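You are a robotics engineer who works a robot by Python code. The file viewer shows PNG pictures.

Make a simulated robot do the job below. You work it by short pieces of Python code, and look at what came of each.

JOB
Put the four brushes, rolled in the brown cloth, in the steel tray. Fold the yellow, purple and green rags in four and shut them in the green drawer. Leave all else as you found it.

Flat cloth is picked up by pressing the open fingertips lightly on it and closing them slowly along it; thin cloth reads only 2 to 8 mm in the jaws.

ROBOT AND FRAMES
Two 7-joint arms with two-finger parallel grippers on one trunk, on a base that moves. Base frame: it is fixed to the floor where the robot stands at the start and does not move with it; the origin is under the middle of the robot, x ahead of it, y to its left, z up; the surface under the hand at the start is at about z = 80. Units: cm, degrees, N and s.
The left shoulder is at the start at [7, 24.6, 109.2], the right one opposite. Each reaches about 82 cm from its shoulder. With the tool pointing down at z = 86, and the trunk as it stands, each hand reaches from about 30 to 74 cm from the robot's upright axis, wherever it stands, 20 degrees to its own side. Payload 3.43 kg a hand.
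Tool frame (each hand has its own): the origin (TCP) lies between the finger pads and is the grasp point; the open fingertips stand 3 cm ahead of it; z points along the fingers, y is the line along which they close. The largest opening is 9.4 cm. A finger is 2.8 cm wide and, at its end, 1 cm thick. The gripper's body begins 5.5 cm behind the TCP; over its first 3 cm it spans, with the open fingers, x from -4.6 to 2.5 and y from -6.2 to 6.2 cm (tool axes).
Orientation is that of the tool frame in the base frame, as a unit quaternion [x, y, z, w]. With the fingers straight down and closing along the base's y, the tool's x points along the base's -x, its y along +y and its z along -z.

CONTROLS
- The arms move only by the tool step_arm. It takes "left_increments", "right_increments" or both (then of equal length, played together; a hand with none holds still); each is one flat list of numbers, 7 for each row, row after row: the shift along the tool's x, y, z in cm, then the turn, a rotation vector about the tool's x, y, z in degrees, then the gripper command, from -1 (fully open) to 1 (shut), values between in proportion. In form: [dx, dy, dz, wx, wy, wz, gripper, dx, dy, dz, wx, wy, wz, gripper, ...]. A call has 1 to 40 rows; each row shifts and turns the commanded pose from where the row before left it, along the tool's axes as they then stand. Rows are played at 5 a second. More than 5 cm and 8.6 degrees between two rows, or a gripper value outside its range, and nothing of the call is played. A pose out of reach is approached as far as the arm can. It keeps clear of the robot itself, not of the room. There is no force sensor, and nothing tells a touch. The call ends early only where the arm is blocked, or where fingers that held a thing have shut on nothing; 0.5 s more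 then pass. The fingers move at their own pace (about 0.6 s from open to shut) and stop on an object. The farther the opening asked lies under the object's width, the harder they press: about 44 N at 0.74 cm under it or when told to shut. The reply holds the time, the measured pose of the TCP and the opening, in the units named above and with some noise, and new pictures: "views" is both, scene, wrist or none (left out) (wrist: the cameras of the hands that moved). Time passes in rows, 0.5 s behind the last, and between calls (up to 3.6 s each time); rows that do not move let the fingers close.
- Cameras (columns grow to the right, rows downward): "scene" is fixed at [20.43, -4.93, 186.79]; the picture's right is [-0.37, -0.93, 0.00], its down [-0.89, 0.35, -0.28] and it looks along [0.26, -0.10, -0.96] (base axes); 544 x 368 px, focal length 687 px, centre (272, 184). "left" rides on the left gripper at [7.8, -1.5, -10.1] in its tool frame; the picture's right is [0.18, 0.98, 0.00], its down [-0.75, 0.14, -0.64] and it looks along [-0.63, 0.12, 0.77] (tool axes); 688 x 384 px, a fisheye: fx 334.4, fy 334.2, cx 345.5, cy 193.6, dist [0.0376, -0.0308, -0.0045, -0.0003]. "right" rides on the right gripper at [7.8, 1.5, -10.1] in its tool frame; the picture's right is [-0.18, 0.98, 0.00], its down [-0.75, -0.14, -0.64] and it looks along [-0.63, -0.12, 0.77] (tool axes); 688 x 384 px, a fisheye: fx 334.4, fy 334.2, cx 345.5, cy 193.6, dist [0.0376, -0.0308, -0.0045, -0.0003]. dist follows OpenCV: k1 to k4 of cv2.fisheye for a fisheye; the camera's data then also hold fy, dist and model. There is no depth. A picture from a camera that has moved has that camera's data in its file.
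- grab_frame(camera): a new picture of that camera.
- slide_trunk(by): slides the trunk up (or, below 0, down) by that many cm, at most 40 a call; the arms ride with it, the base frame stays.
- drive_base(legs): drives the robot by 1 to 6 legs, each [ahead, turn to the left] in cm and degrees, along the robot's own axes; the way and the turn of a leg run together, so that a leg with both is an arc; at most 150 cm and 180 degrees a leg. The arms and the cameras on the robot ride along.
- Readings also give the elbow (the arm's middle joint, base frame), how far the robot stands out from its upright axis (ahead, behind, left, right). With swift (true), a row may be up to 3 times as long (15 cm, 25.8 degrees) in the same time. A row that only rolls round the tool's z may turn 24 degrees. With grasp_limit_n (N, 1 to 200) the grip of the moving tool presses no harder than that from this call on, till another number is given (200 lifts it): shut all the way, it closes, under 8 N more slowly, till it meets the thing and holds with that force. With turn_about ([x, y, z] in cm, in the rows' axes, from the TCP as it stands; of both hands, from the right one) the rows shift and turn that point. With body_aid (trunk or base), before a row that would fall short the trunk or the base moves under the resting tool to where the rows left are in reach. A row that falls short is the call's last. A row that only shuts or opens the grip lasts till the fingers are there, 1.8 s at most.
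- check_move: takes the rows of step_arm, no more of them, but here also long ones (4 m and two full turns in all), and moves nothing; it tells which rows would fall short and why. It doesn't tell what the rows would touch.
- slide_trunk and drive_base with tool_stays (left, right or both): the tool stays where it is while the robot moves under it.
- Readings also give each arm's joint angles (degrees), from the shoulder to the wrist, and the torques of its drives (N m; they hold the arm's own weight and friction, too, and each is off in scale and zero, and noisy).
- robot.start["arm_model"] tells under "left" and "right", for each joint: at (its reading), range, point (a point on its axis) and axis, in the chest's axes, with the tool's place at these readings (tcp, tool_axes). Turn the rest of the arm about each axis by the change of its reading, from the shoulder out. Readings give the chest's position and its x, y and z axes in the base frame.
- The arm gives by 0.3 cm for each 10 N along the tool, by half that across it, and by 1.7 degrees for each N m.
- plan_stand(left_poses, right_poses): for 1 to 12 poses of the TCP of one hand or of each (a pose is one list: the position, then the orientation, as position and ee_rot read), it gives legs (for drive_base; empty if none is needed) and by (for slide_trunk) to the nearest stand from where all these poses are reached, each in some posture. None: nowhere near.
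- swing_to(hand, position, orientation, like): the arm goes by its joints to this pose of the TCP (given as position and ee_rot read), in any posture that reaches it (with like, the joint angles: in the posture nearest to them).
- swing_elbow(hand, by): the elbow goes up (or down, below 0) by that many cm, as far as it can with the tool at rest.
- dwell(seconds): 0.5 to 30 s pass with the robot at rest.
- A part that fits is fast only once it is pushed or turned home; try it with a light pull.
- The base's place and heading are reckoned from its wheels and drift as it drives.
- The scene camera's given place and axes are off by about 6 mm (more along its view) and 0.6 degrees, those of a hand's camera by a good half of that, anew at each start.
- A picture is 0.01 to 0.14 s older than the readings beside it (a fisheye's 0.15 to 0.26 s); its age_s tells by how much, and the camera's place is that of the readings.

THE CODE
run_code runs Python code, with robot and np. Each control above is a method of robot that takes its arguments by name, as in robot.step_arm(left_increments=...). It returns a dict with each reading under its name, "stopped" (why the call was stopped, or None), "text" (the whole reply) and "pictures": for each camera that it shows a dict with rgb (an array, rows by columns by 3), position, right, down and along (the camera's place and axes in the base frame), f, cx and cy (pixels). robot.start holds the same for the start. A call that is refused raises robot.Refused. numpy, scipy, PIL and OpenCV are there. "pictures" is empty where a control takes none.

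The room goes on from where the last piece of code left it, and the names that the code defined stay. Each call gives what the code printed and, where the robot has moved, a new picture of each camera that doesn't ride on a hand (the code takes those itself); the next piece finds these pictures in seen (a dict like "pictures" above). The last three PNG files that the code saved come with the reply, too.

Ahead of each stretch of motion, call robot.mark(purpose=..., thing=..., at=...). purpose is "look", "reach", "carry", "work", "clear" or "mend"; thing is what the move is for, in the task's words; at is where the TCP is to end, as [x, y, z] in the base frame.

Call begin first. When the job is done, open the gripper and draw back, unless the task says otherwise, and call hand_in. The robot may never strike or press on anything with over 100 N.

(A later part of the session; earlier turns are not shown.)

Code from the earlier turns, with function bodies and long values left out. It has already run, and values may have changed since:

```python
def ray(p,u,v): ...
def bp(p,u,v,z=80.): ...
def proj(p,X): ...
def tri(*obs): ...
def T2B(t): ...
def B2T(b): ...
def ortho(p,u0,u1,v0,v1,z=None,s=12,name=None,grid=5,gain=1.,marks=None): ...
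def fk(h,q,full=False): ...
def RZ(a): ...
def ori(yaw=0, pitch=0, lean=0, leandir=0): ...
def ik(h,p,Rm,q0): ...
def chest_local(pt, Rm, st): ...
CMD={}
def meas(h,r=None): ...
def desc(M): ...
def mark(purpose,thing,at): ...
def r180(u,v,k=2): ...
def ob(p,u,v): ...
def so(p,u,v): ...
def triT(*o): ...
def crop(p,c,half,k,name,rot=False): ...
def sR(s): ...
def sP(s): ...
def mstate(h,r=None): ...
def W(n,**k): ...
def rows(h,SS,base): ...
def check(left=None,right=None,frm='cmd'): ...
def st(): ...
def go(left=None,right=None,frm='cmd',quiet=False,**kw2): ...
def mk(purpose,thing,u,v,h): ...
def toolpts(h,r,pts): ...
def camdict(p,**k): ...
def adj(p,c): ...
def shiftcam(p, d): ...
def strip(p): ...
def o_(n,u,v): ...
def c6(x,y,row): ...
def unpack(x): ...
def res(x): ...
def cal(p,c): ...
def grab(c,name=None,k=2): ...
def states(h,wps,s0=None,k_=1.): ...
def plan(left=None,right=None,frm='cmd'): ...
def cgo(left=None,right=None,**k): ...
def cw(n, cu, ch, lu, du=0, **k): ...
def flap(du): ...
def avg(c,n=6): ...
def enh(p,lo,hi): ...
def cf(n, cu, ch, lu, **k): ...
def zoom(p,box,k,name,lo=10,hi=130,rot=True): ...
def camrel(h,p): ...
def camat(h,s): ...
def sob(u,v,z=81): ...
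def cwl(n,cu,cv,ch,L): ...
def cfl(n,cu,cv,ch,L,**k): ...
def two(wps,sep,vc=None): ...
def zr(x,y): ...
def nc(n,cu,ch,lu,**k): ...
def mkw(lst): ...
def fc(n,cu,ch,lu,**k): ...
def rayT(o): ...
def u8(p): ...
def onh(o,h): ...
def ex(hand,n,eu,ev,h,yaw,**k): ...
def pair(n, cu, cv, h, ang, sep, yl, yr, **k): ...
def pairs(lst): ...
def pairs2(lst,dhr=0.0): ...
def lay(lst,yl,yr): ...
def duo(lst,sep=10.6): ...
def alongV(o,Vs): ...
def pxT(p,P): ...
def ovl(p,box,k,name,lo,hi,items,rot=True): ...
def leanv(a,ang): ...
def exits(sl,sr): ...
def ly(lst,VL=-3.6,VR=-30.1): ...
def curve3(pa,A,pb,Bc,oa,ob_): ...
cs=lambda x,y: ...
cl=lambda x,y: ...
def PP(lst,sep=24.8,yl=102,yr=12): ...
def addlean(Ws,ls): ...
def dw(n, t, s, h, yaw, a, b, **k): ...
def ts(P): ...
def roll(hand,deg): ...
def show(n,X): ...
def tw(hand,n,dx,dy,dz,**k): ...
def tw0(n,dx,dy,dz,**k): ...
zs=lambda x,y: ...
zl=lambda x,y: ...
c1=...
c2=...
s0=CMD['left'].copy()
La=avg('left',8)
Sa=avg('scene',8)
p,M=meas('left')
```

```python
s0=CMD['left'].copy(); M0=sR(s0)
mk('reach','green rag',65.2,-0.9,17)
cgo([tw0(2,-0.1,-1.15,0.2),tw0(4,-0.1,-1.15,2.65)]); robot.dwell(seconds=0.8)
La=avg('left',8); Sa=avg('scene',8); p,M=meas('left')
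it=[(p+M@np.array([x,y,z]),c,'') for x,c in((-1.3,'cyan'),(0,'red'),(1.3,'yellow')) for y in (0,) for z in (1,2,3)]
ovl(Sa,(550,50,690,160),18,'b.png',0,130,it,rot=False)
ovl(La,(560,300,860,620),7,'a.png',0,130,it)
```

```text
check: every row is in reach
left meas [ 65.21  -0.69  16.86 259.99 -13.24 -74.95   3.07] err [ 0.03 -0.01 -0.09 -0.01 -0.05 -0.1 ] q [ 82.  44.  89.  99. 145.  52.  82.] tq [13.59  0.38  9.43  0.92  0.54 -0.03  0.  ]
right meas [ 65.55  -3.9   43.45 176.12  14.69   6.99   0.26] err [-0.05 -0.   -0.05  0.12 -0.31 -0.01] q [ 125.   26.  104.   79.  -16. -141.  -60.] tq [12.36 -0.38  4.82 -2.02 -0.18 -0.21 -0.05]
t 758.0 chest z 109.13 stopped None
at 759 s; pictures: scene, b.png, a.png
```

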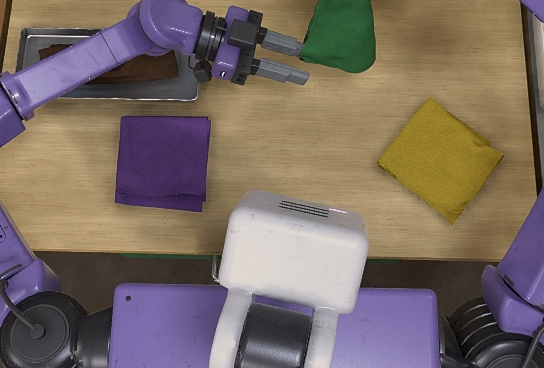

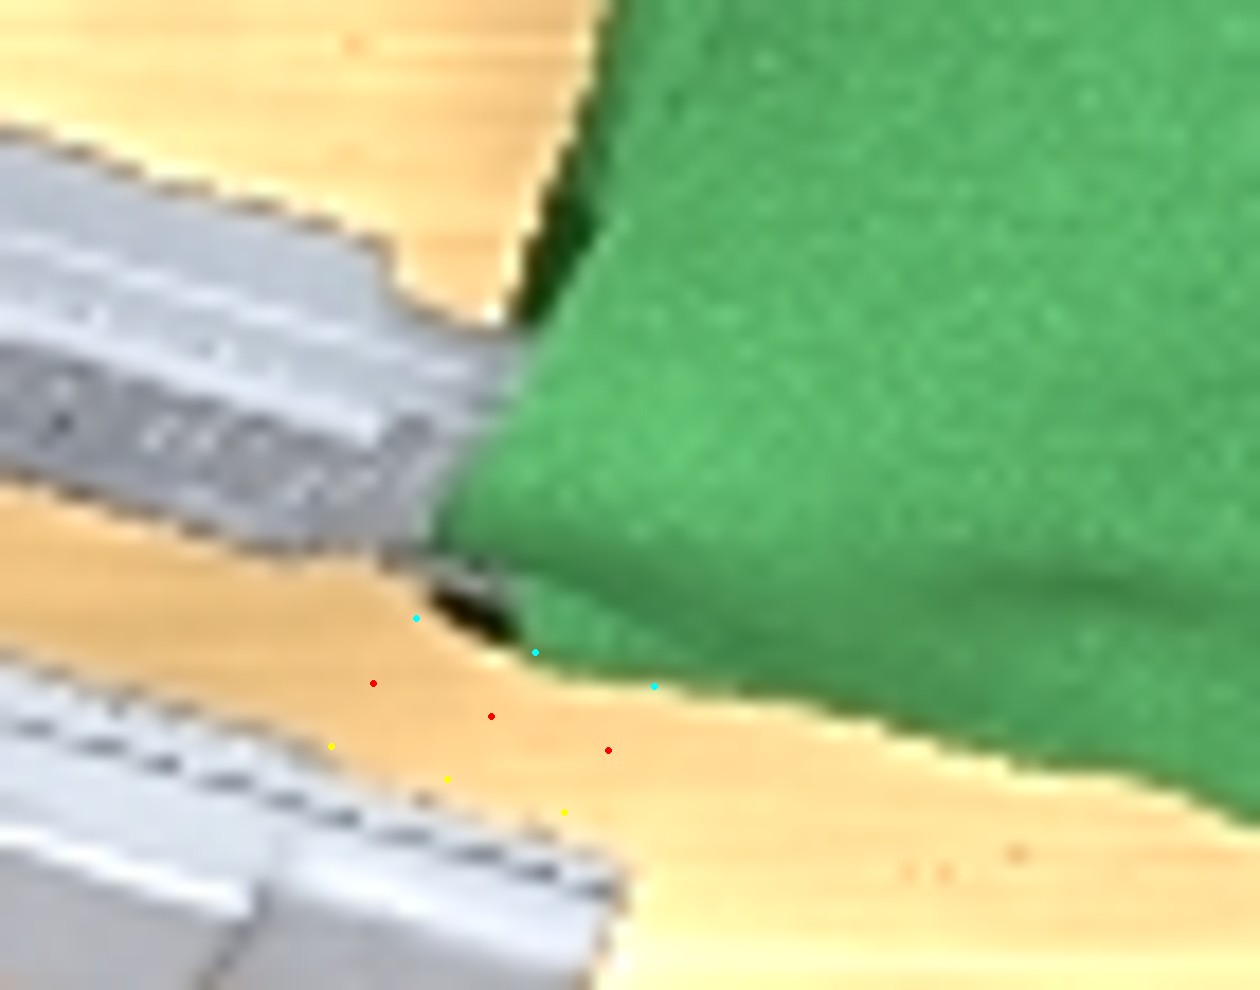

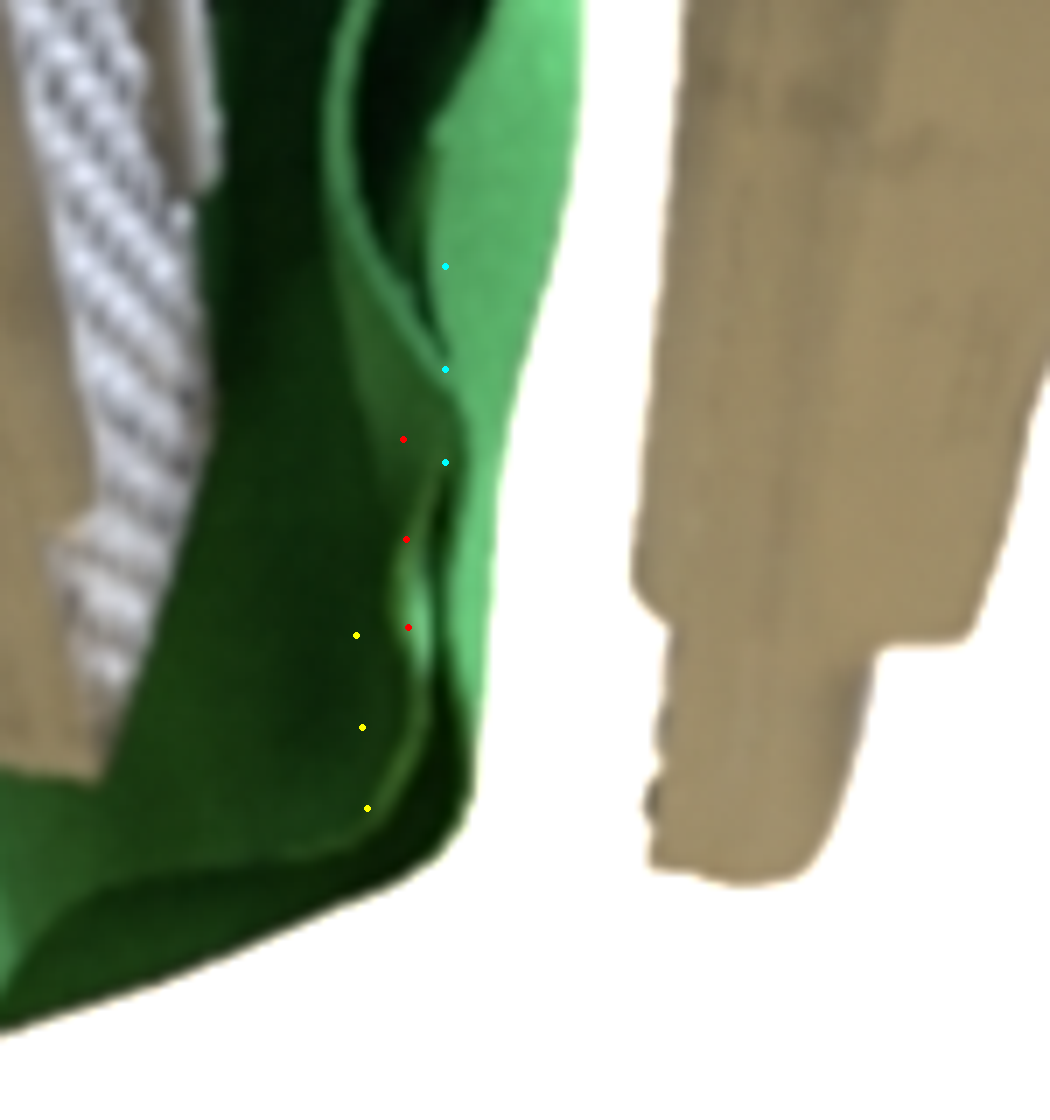

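```python
La=avg('left',10); Sa=avg('scene',10); p,M=meas('left')
ovl(Sa,(590,90,670,150),30,'b.png',0,130,[],rot=False)
ovl(La,(640,310,740,560),9,'a.png',0,110,[])
show('outer',triT(ob(La,683.4,340),so(Sa,598.9,110)))
show('inner',triT(ob(La,691.4,420),so(Sa,608.3,121.7)))
zs=lambda x,y:(550+x/9,50+y/9); zl=lambda x,y:(560+x/3.5,300+y/3.5)
print('outer hem'); c1=curve3(La,[zl(*q) for q in((425,230),(440,340),(468,450),(455,560),(450,650),(470,750))],Sa,[zs(*q) for q in((440,545),(520,572),(600,595),(700,640),(800,690),(900,735),(1100,780),(1250,820))],ob,so)
print(np.round((c1-p)@M,1))
print('inner hem'); c2=curve3(La,[zl(*q) for q in((440,470),(415,530),(398,600),(415,690),(410,760))],Sa,[zs(*q) for q in((525,645),(570,675),(700,695),(800,712),(900,738),(1100,780))],ob,so)
print(np.round((c2-p)@M,1))
```

```text
outer [65.7  0.7 99.5] [0.01, 0.01] tool [-2.2  0.2  0.9]
inner [65.3 -0.  98.1] [0.15, 0.15] tool [-1. -0.  2.]
outer hem
[65.6  0.2 99.1] 0.01 9
[65.3 -0.9 98.9] 0.0 30
[65.  -2.  98.6] 0.01 50
[64.8 -2.8 98.1] 0.0 65
[64.7 -3.9 97.7] 0.0 85
[64.2 -5.8 97.5] 0.06 119
[[-2.   0.3  1.5]
 [-2.1  0.2  2.7]
 [-2.  -0.   3.8]
 [-1.7 -0.   4.8]
 [-1.6  0.   5.9]
 [-1.9 -0.1  7.9]]
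inner hem
[65.2 -0.7 97.9] 0.0 20
[65.2 -1.3 97.7] 0.0 35
[65.2 -2.2 97.5] 0.0 57
[64.9 -3.8 97.3] 0.0 97
[64.8 -4.6 97. ] 0.06 117
[[-1.1 -0.   2.8]
 [-1.   0.1  3.4]
 [-1.   0.3  4.3]
 [-1.2  0.2  5.9]
 [-1.1  0.3  6.8]]
at 759 s; pictures: b.png, a.png
```

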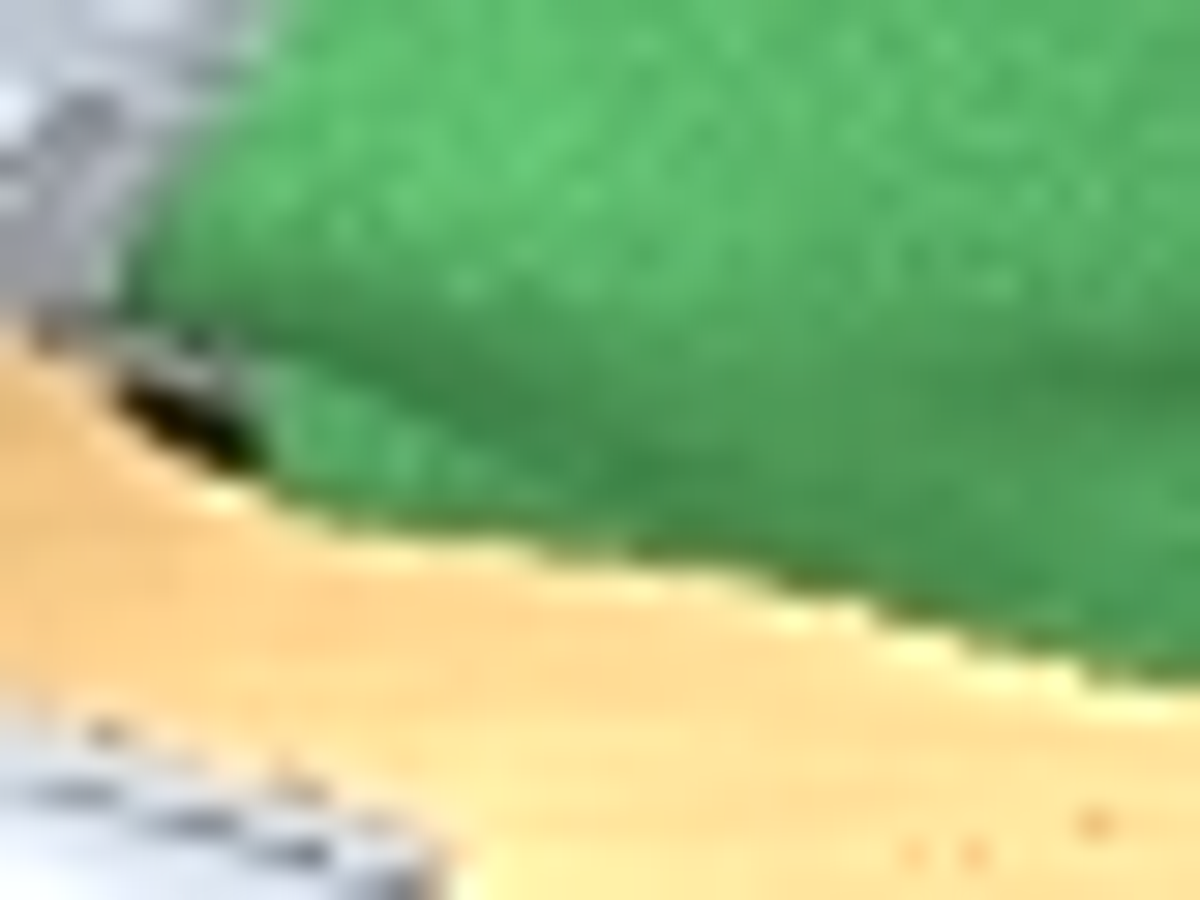

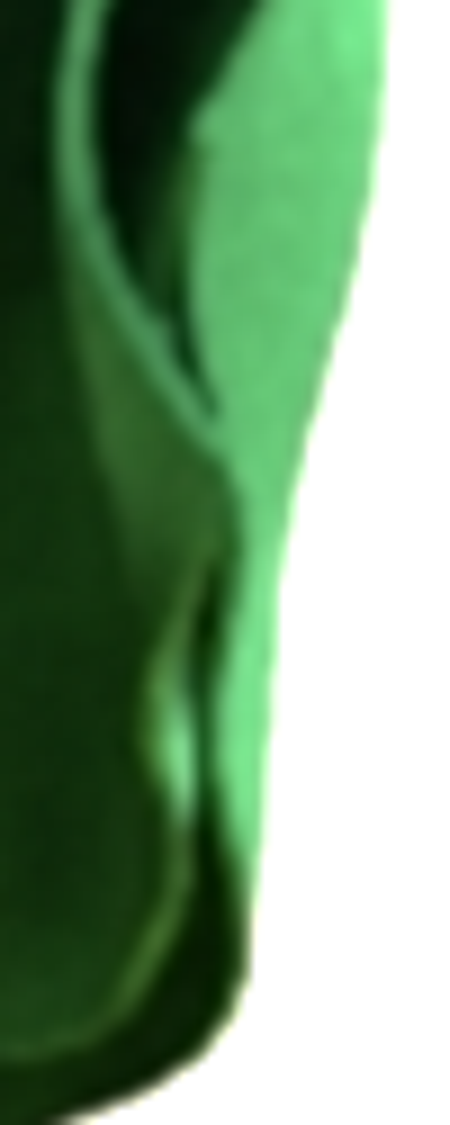

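```python
s0=CMD['left'].copy(); M0=sR(s0)
cgo([tw0(2,-0.45,0.05,0.45),W(5,w=0)],grasp_limit_n=20)
La=avg('left',4); ovl(La,(560,300,860,620),7,'c.png',0,130,[])
mk('work','green rag',66,8,21)
cgo([W(8,u=66.5,v=7,h=21,yaw=263,**leanv(66,263))],[ex('right',8,67,-6,42,190,lu=14,lv=6)])
La=avg('left',6); Sa=avg('scene',6)
zoom(La,(400,200,1000,768),4,'a.png',0,150); zoom(Sa,(460,0,860,240),6,'b.png',0,150,rot=False)
```

```text
check: every row is in reach
left meas [ 65.19  -1.2   17.18 259.99 -13.24 -74.95   0.16] err [ 0.06  0.03 -0.09 -0.01 -0.05 -0.1 ] q [ 82.  43.  89.  98. 145.  51.  83.] tq [13.07 -0.02  9.11  0.79  0.54  0.07 -0.03]
right meas [ 65.55  -3.9   43.45 176.12  14.69   6.99   0.26] err [-0.05 -0.   -0.05  0.12 -0.31 -0.01] q [ 125.   26.  104.   79.  -16. -141.  -60.] tq [12.58 -0.36  4.7  -2.11 -0.22 -0.25 -0.04]
t 761.4 chest z 109.13 stopped None
check: every row is in reach
left meas [ 66.55   7.    20.96 262.86  -8.41 -65.42   0.18] err [ 0.05  0.   -0.04 -0.14 -0.37  0.09] q [ 96.  53.  85. 101. 137.  62.  91.] tq [12.87 -0.64  8.93 -0.22  0.48  0.02  0.02]
right meas [ 65.52  -6.24  41.94 190.02  13.96   5.9    0.26] err [-0.1   0.01 -0.06  0.02 -0.04 -0.1 ] q [ 124.   29.  104.   83.  -15. -142.  -73.] tq [12.71 -0.35  4.72 -1.82 -0.17 -0.3  -0.03]
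t 763.8 chest z 108.93 stopped None
at 767 s; pictures: scene, c.png, a.png, b.png
```

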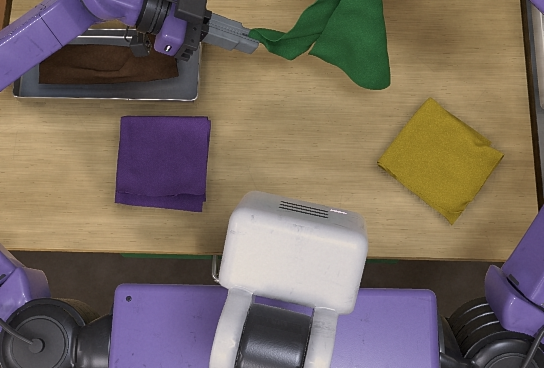

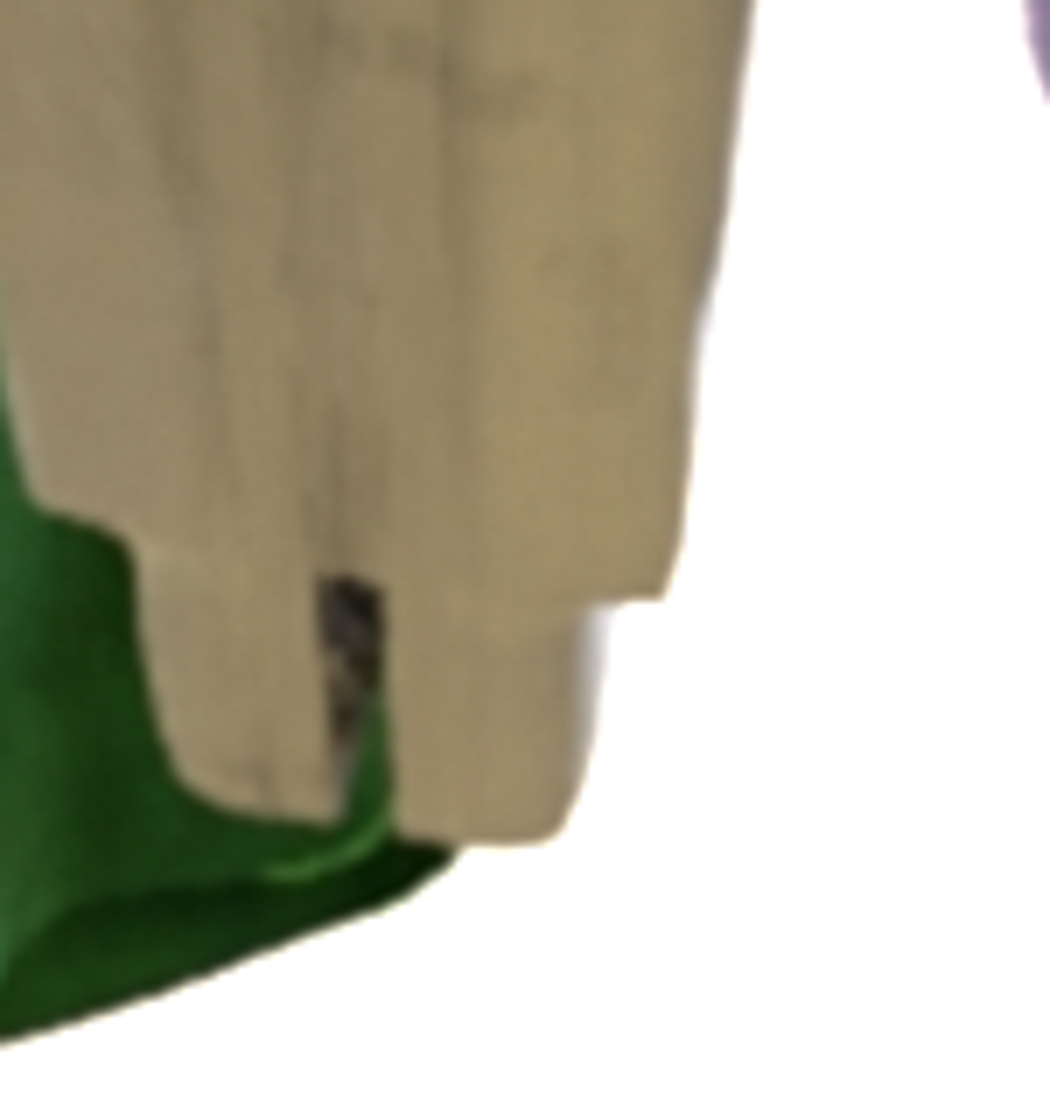

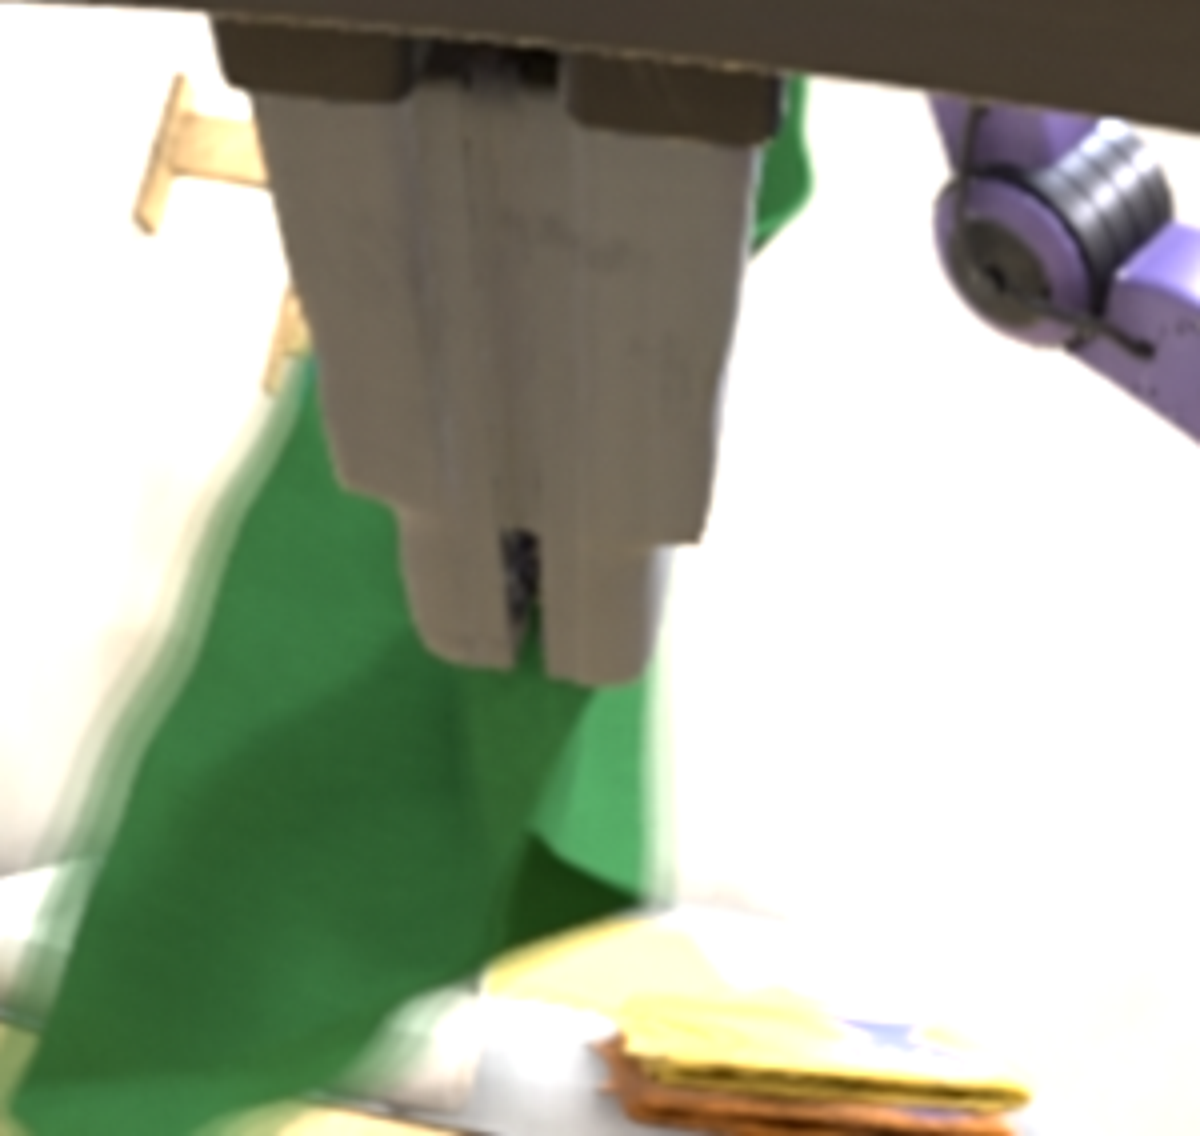

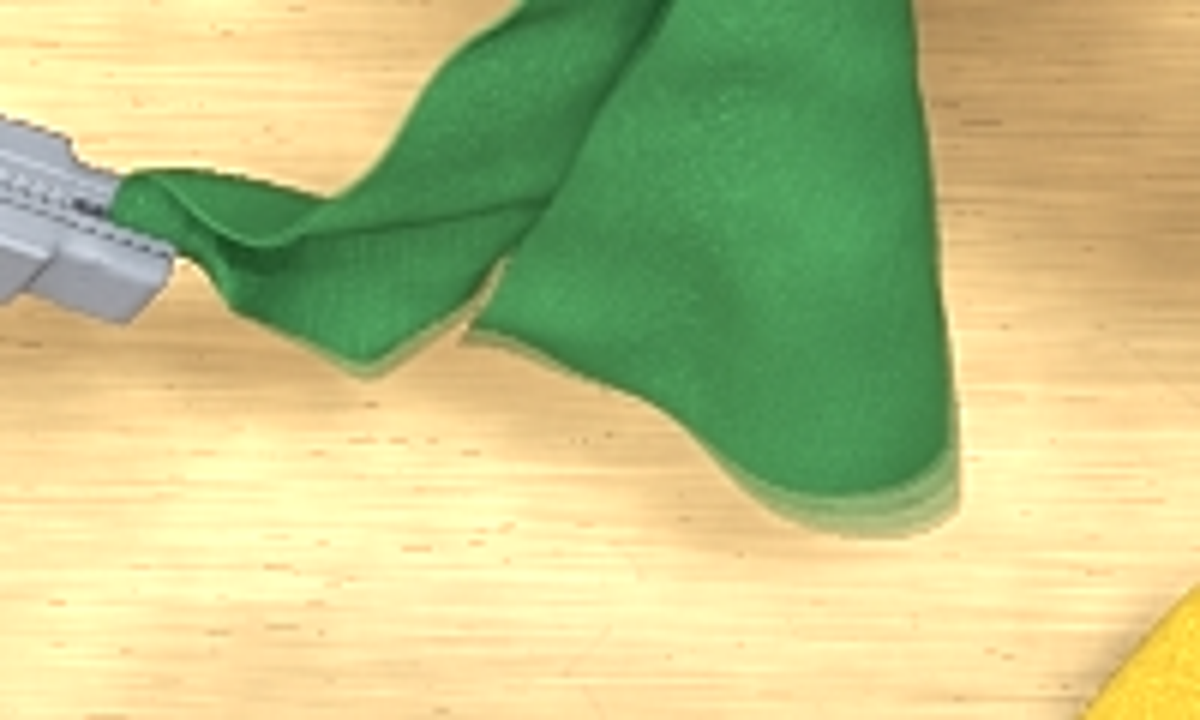

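```python
Lw=[W(7,u=62.5,v=11.8,h=27.5,yaw=267,**leanv(35,267)),W(7,u=58.5,v=13.4,h=29.5,yaw=270,lu=0,lv=0)]
Rw=[ex('right',7,62.5,-9,39.5,208,lu=8,lv=3),ex('right',7,58.5,-12.1,29.5,225,lu=0,lv=0)]
SS,_=plan(Lw,Rw)
for sl,sr in list(zip(SS['left'],SS['right']))[::2]:
    a=sP(sl)+sR(sl)@np.array([-1.3,0,2.0]); b=sP(sr)+sR(sr)@np.array([1.4,0,3]); print(round(np.linalg.norm(a-b),1),end=' ')
mk('work','green rag',58.5,0,29.5)
cgo(Lw,Rw); robot.dwell(seconds=1)
Sa=grab('scene','s.png'); grab('left','l.png'); grab('right','r.png')
```

```text
23.6 22.9 22.7 22.9 22.9 23.2 23.9 check: every row is in reach
left meas [ 58.61  13.41  29.45 269.92   0.19  -0.13   0.18] err [ 0.11  0.01 -0.05 -0.08  0.19 -0.13] q [143.  34.  69. 104.  97. 111. 116.] tq [10.1   0.08  6.39 -3.49 -0.09 -0.01  0.04]
right meas [ 57.45 -13.04  29.51 224.91  -0.22   0.13   0.26] err [-0.06  0.05  0.01 -0.09 -0.22  0.13] q [ 116.   49.  100.  111.   -6. -143. -100.] tq [10.56 -1.68  5.35 -2.04 -0.09 -0.22 -0.11]
t 770.3 chest z 108.91 stopped None
at 772 s; pictures: scene, s.png, l.png, r.png
```

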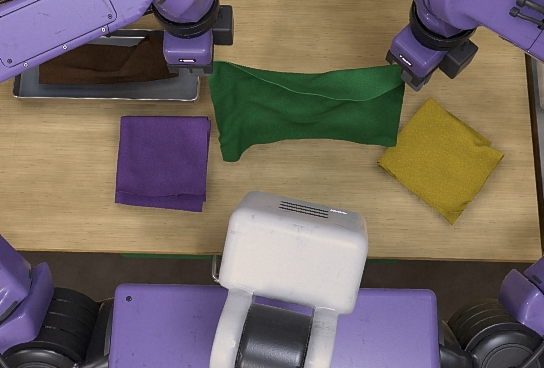

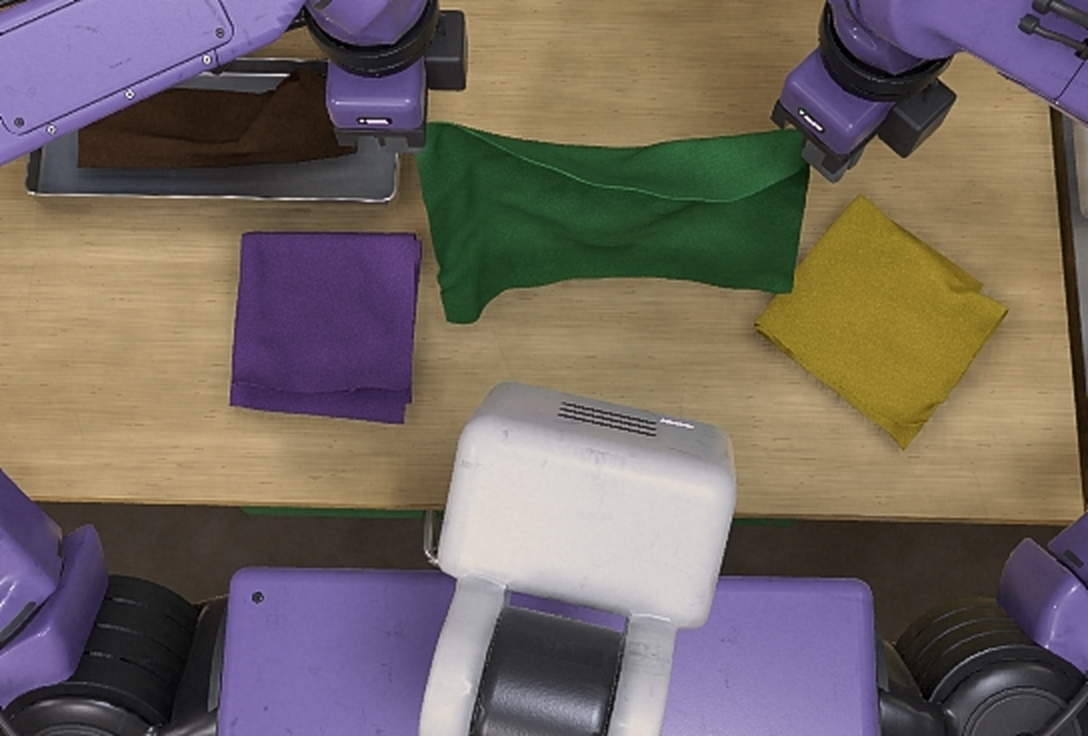

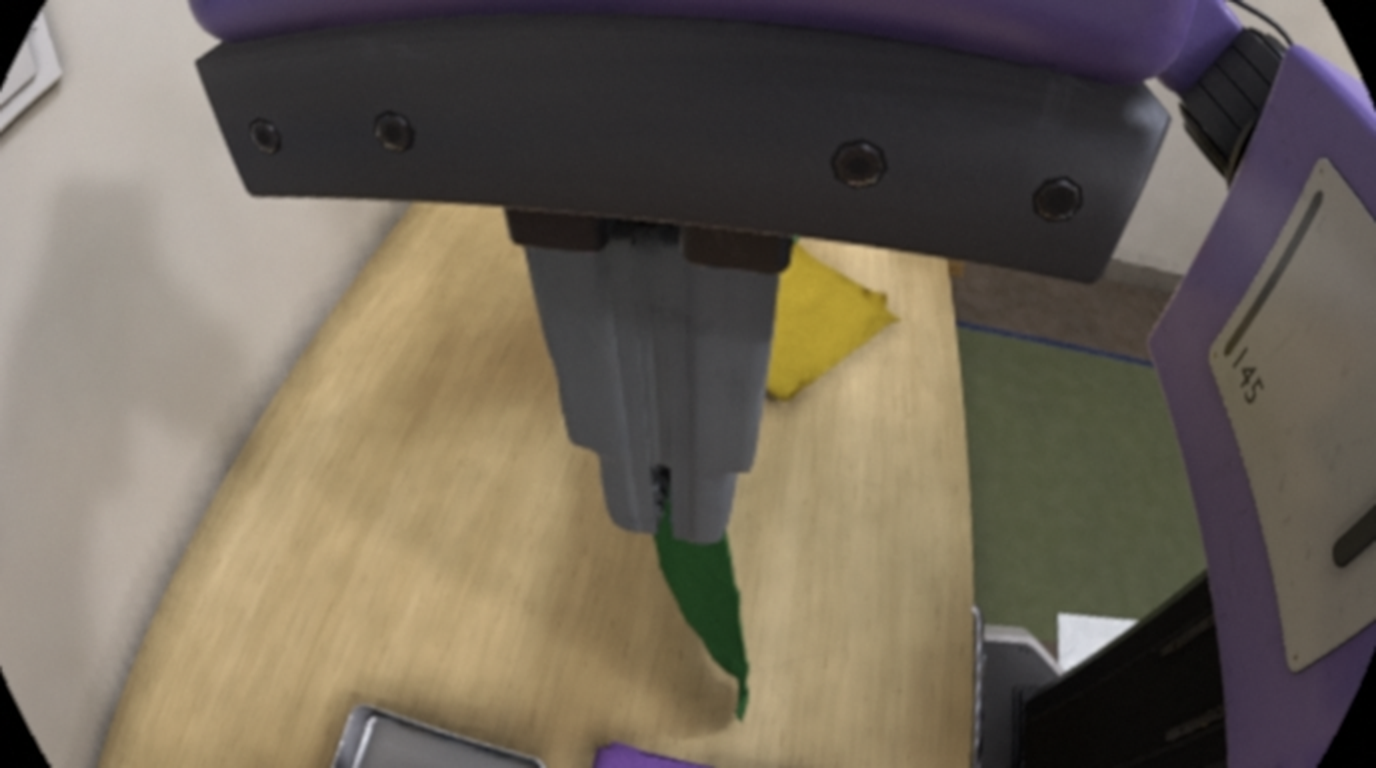

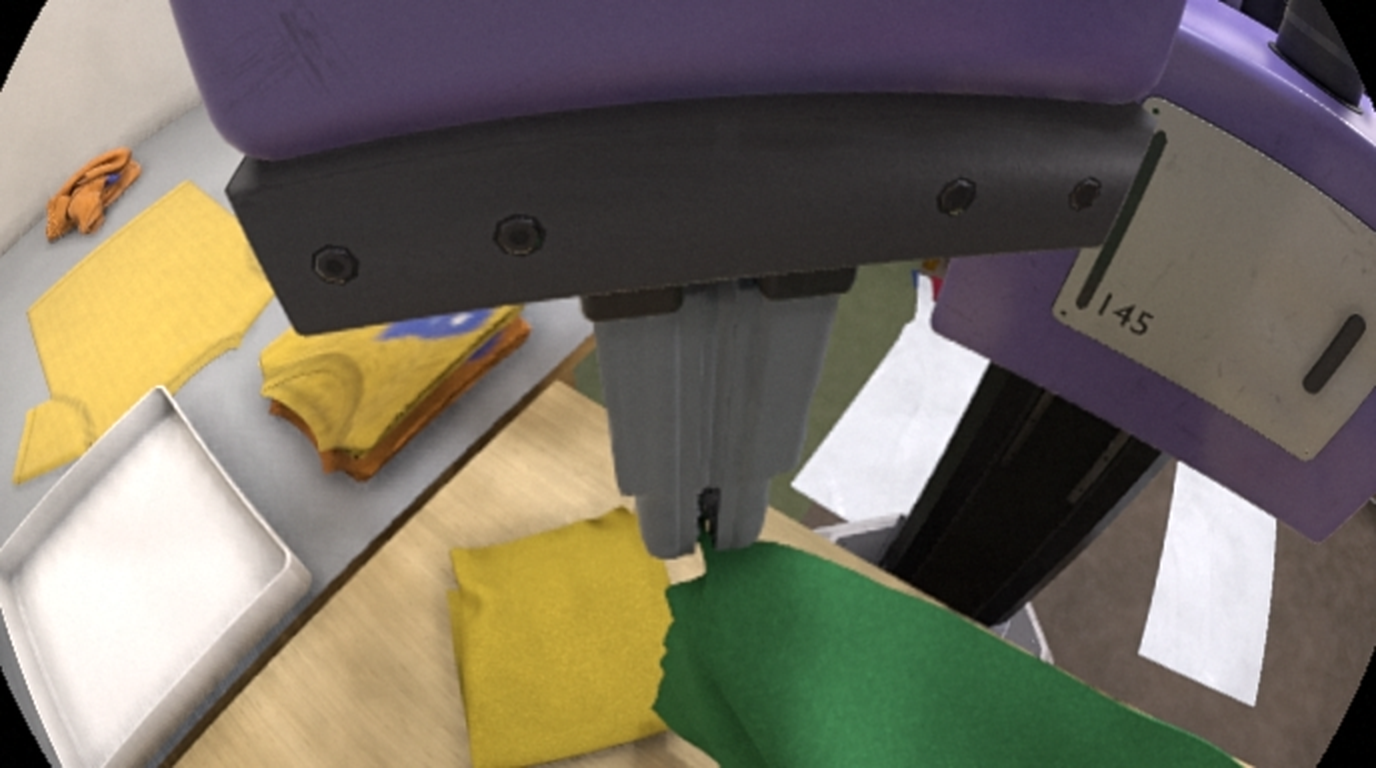

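```python
Sa=avg('scene',5);La=avg('left',4);Ra=avg('right',4)
print('BL',triT(so(Sa,447,322),ob(La,740,720)))
print('BR',triT(so(Sa,792,292),ob(Ra,655,707)), [onh(so(Sa,792,292),h) for h in (1,2,3,4)])
zoom(Sa,(400,100,860,340),6,'a.png',0,150,rot=False)
```

```text
BL (array([55.43, 12.5 , 81.99]), [0.09, 0.09])
BR (array([ 57.85, -15.1 ,  83.55]), [0.22, 0.22]) [array([ 58.8, -15.8,  81. ]), array([ 58.4, -15.6,  82. ]), array([ 58. , -15.4,  83. ]), array([ 57.7, -15.2,  84. ])]
at 772 s; pictures: a.png
```

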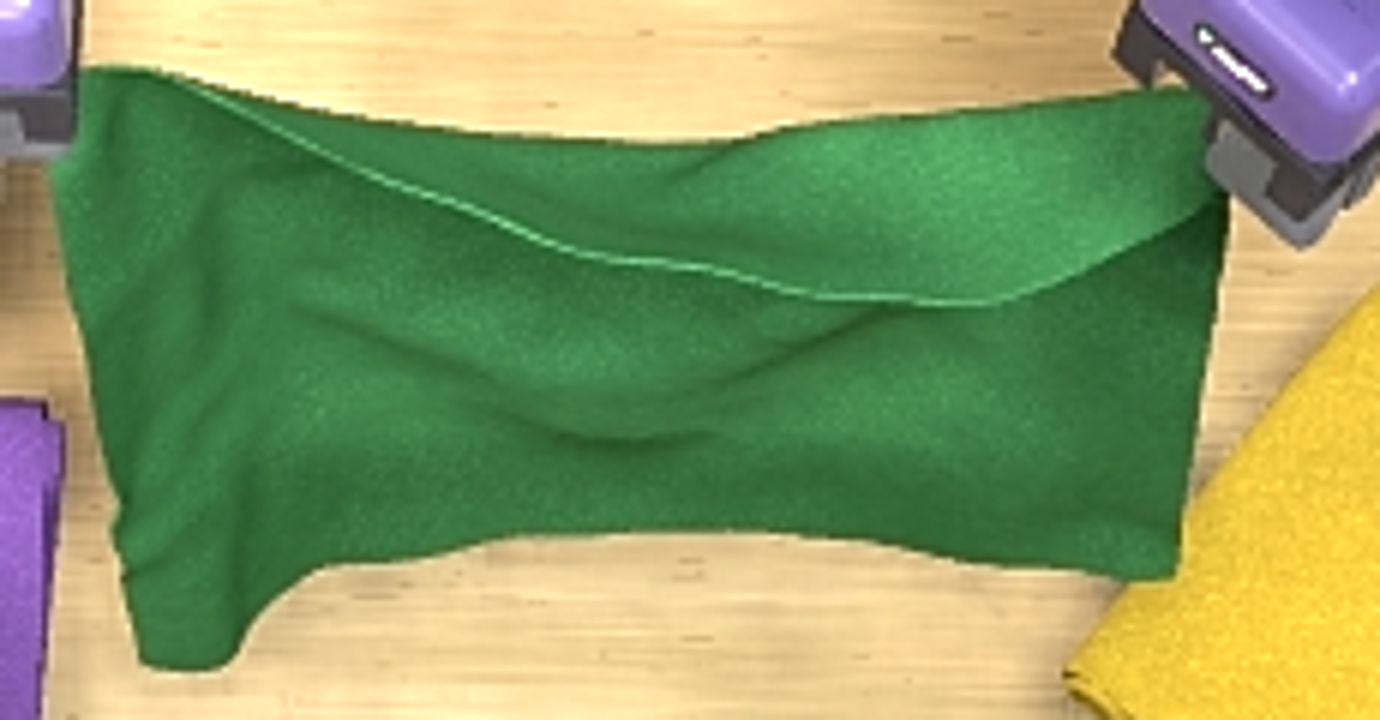

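```python
def gl(lst,VL=14.9,VR=-11.6,dl=1.0,yr=222):
    return [W(n,u=u,v=VL,h=h+dl,yaw=270) for n,u,h in lst],[ex('right',n,u,VR,h,yr) for n,u,h in lst]
mk('work','green rag',80,1,13.3)
cgo(*gl([(4,61.5,28),(5,66.5,24.8),(4,70.5,22),(7,80,13.3)]))
Sa=avg('scene',4);La=avg('left',3);Ra=avg('right',3)
ortho(enh(Sa,0,170),52,86,-22,22,z=80.2,s=26,grid=2,name='a.png'); grab('left','l.png')
```

```text
check: every row is in reach
left meas [ 80.08  14.88  14.23 269.92   0.19  -0.13   0.18] err [ 0.08 -0.02 -0.07 -0.08  0.19 -0.13] q [114.  14.  59.  59.  92.  99.  96.] tq [15.98  0.67  6.19 -2.78 -0.26 -0.11  0.01]
right meas [ 78.81 -12.55  13.21 222.1    0.     0.     0.26] err [-0.15 -0.01 -0.09  0.1   0.    0.  ] q [  83.   25.  114.   68.  -54. -135. -132.] tq [16.69 -1.11  5.82  2.34 -0.1  -0.1  -0.09]
t 776.1 chest z 108.79 stopped None
at 776 s; pictures: scene, a.png, l.png
```

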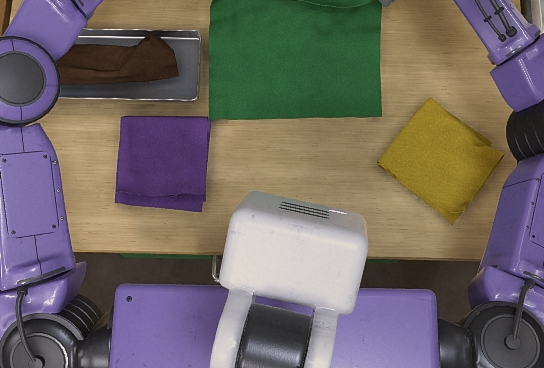

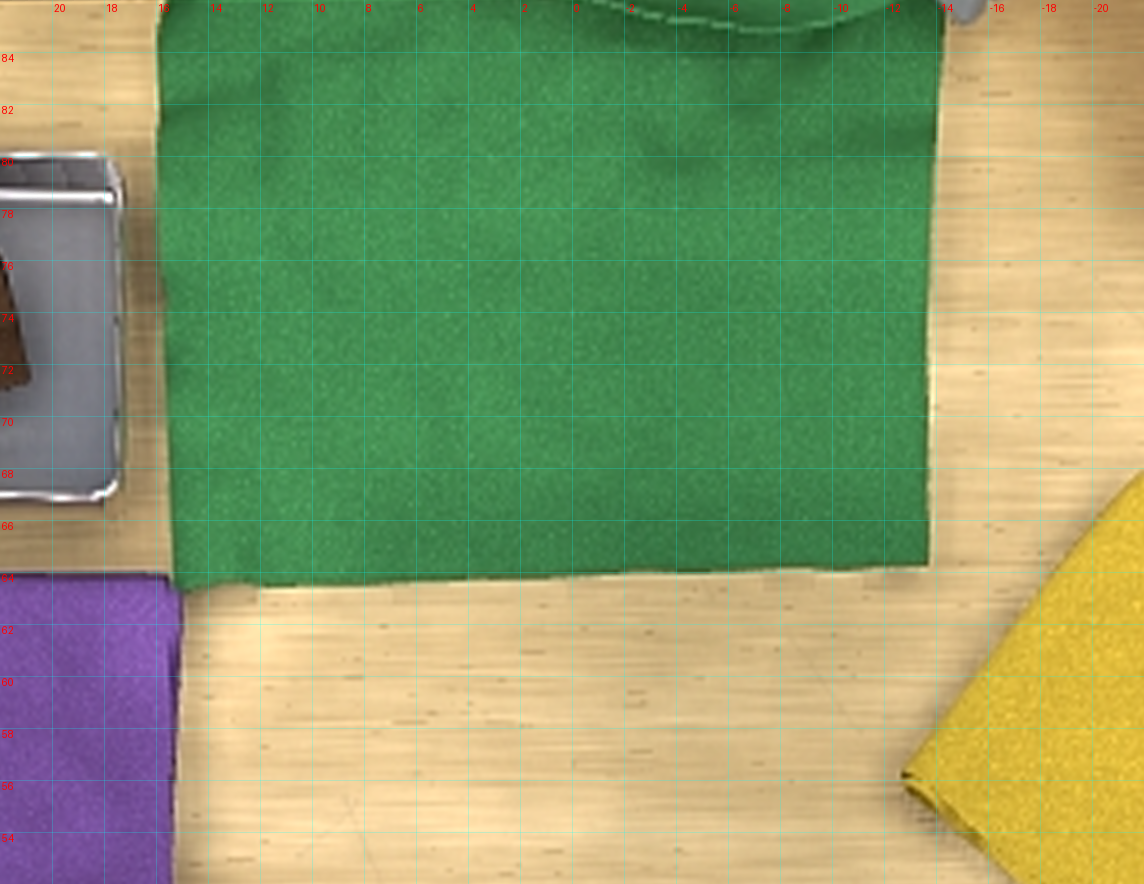

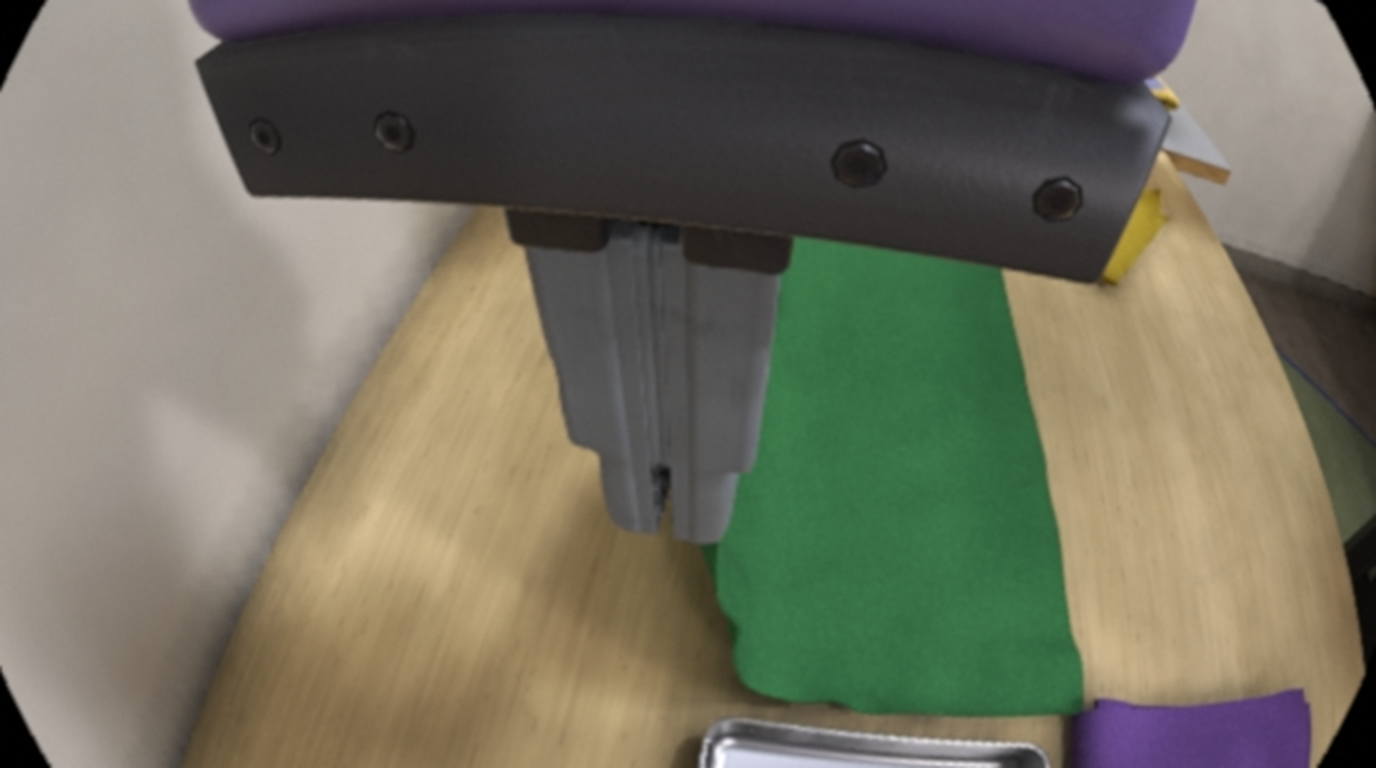

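```python
arc=[(3,11.3,11.6),(3,6.5,9.8),(3,2.5,6),(2,0.4,2.8),(2,0,1.0)]
Lw=[W(n,u=64.4+d,v=15.3,h=max(h+0.3,1.5),yaw=272) for n,d,h in arc]
Rw=[ex('right',n,65.8+d,-11.8,h,225) for n,d,h in arc]
mk('work','green rag',65,1,1)
cgo(Lw,Rw)
Sa=avg('scene',4);La=avg('left',3);Ra=avg('right',3)
ortho(enh(Sa,0,170),52,86,-22,22,z=80.4,s=26,grid=2,name='a.png'); zoom(La,(300,280,1000,768),3,'b.png',0,170); zoom(Ra,(400,300,1100,768),3,'c.png',0,170)
```

```text
check: every row is in reach
left meas [ 64.5   15.29   1.46 271.82  -0.16  -0.03   0.18] err [ 0.1  -0.01 -0.04 -0.18 -0.16 -0.03] q [112.  33.  56. 107.  81.  77. 136.] tq [12.5  -0.15  7.77 -1.06 -0.24 -0.09  0.02]
right meas [ 64.67 -12.8    0.94 225.02  -0.22   0.13   0.26] err [-0.14 -0.01 -0.06  0.02 -0.22  0.13] q [  62.   45.  113.  109.  -66. -121. -125.] tq [12.37  0.02  6.61  3.17 -0.13 -0.29 -0.01]
t 779.3 chest z 108.99 stopped None
at 779 s; pictures: scene, a.png, b.png, c.png
```

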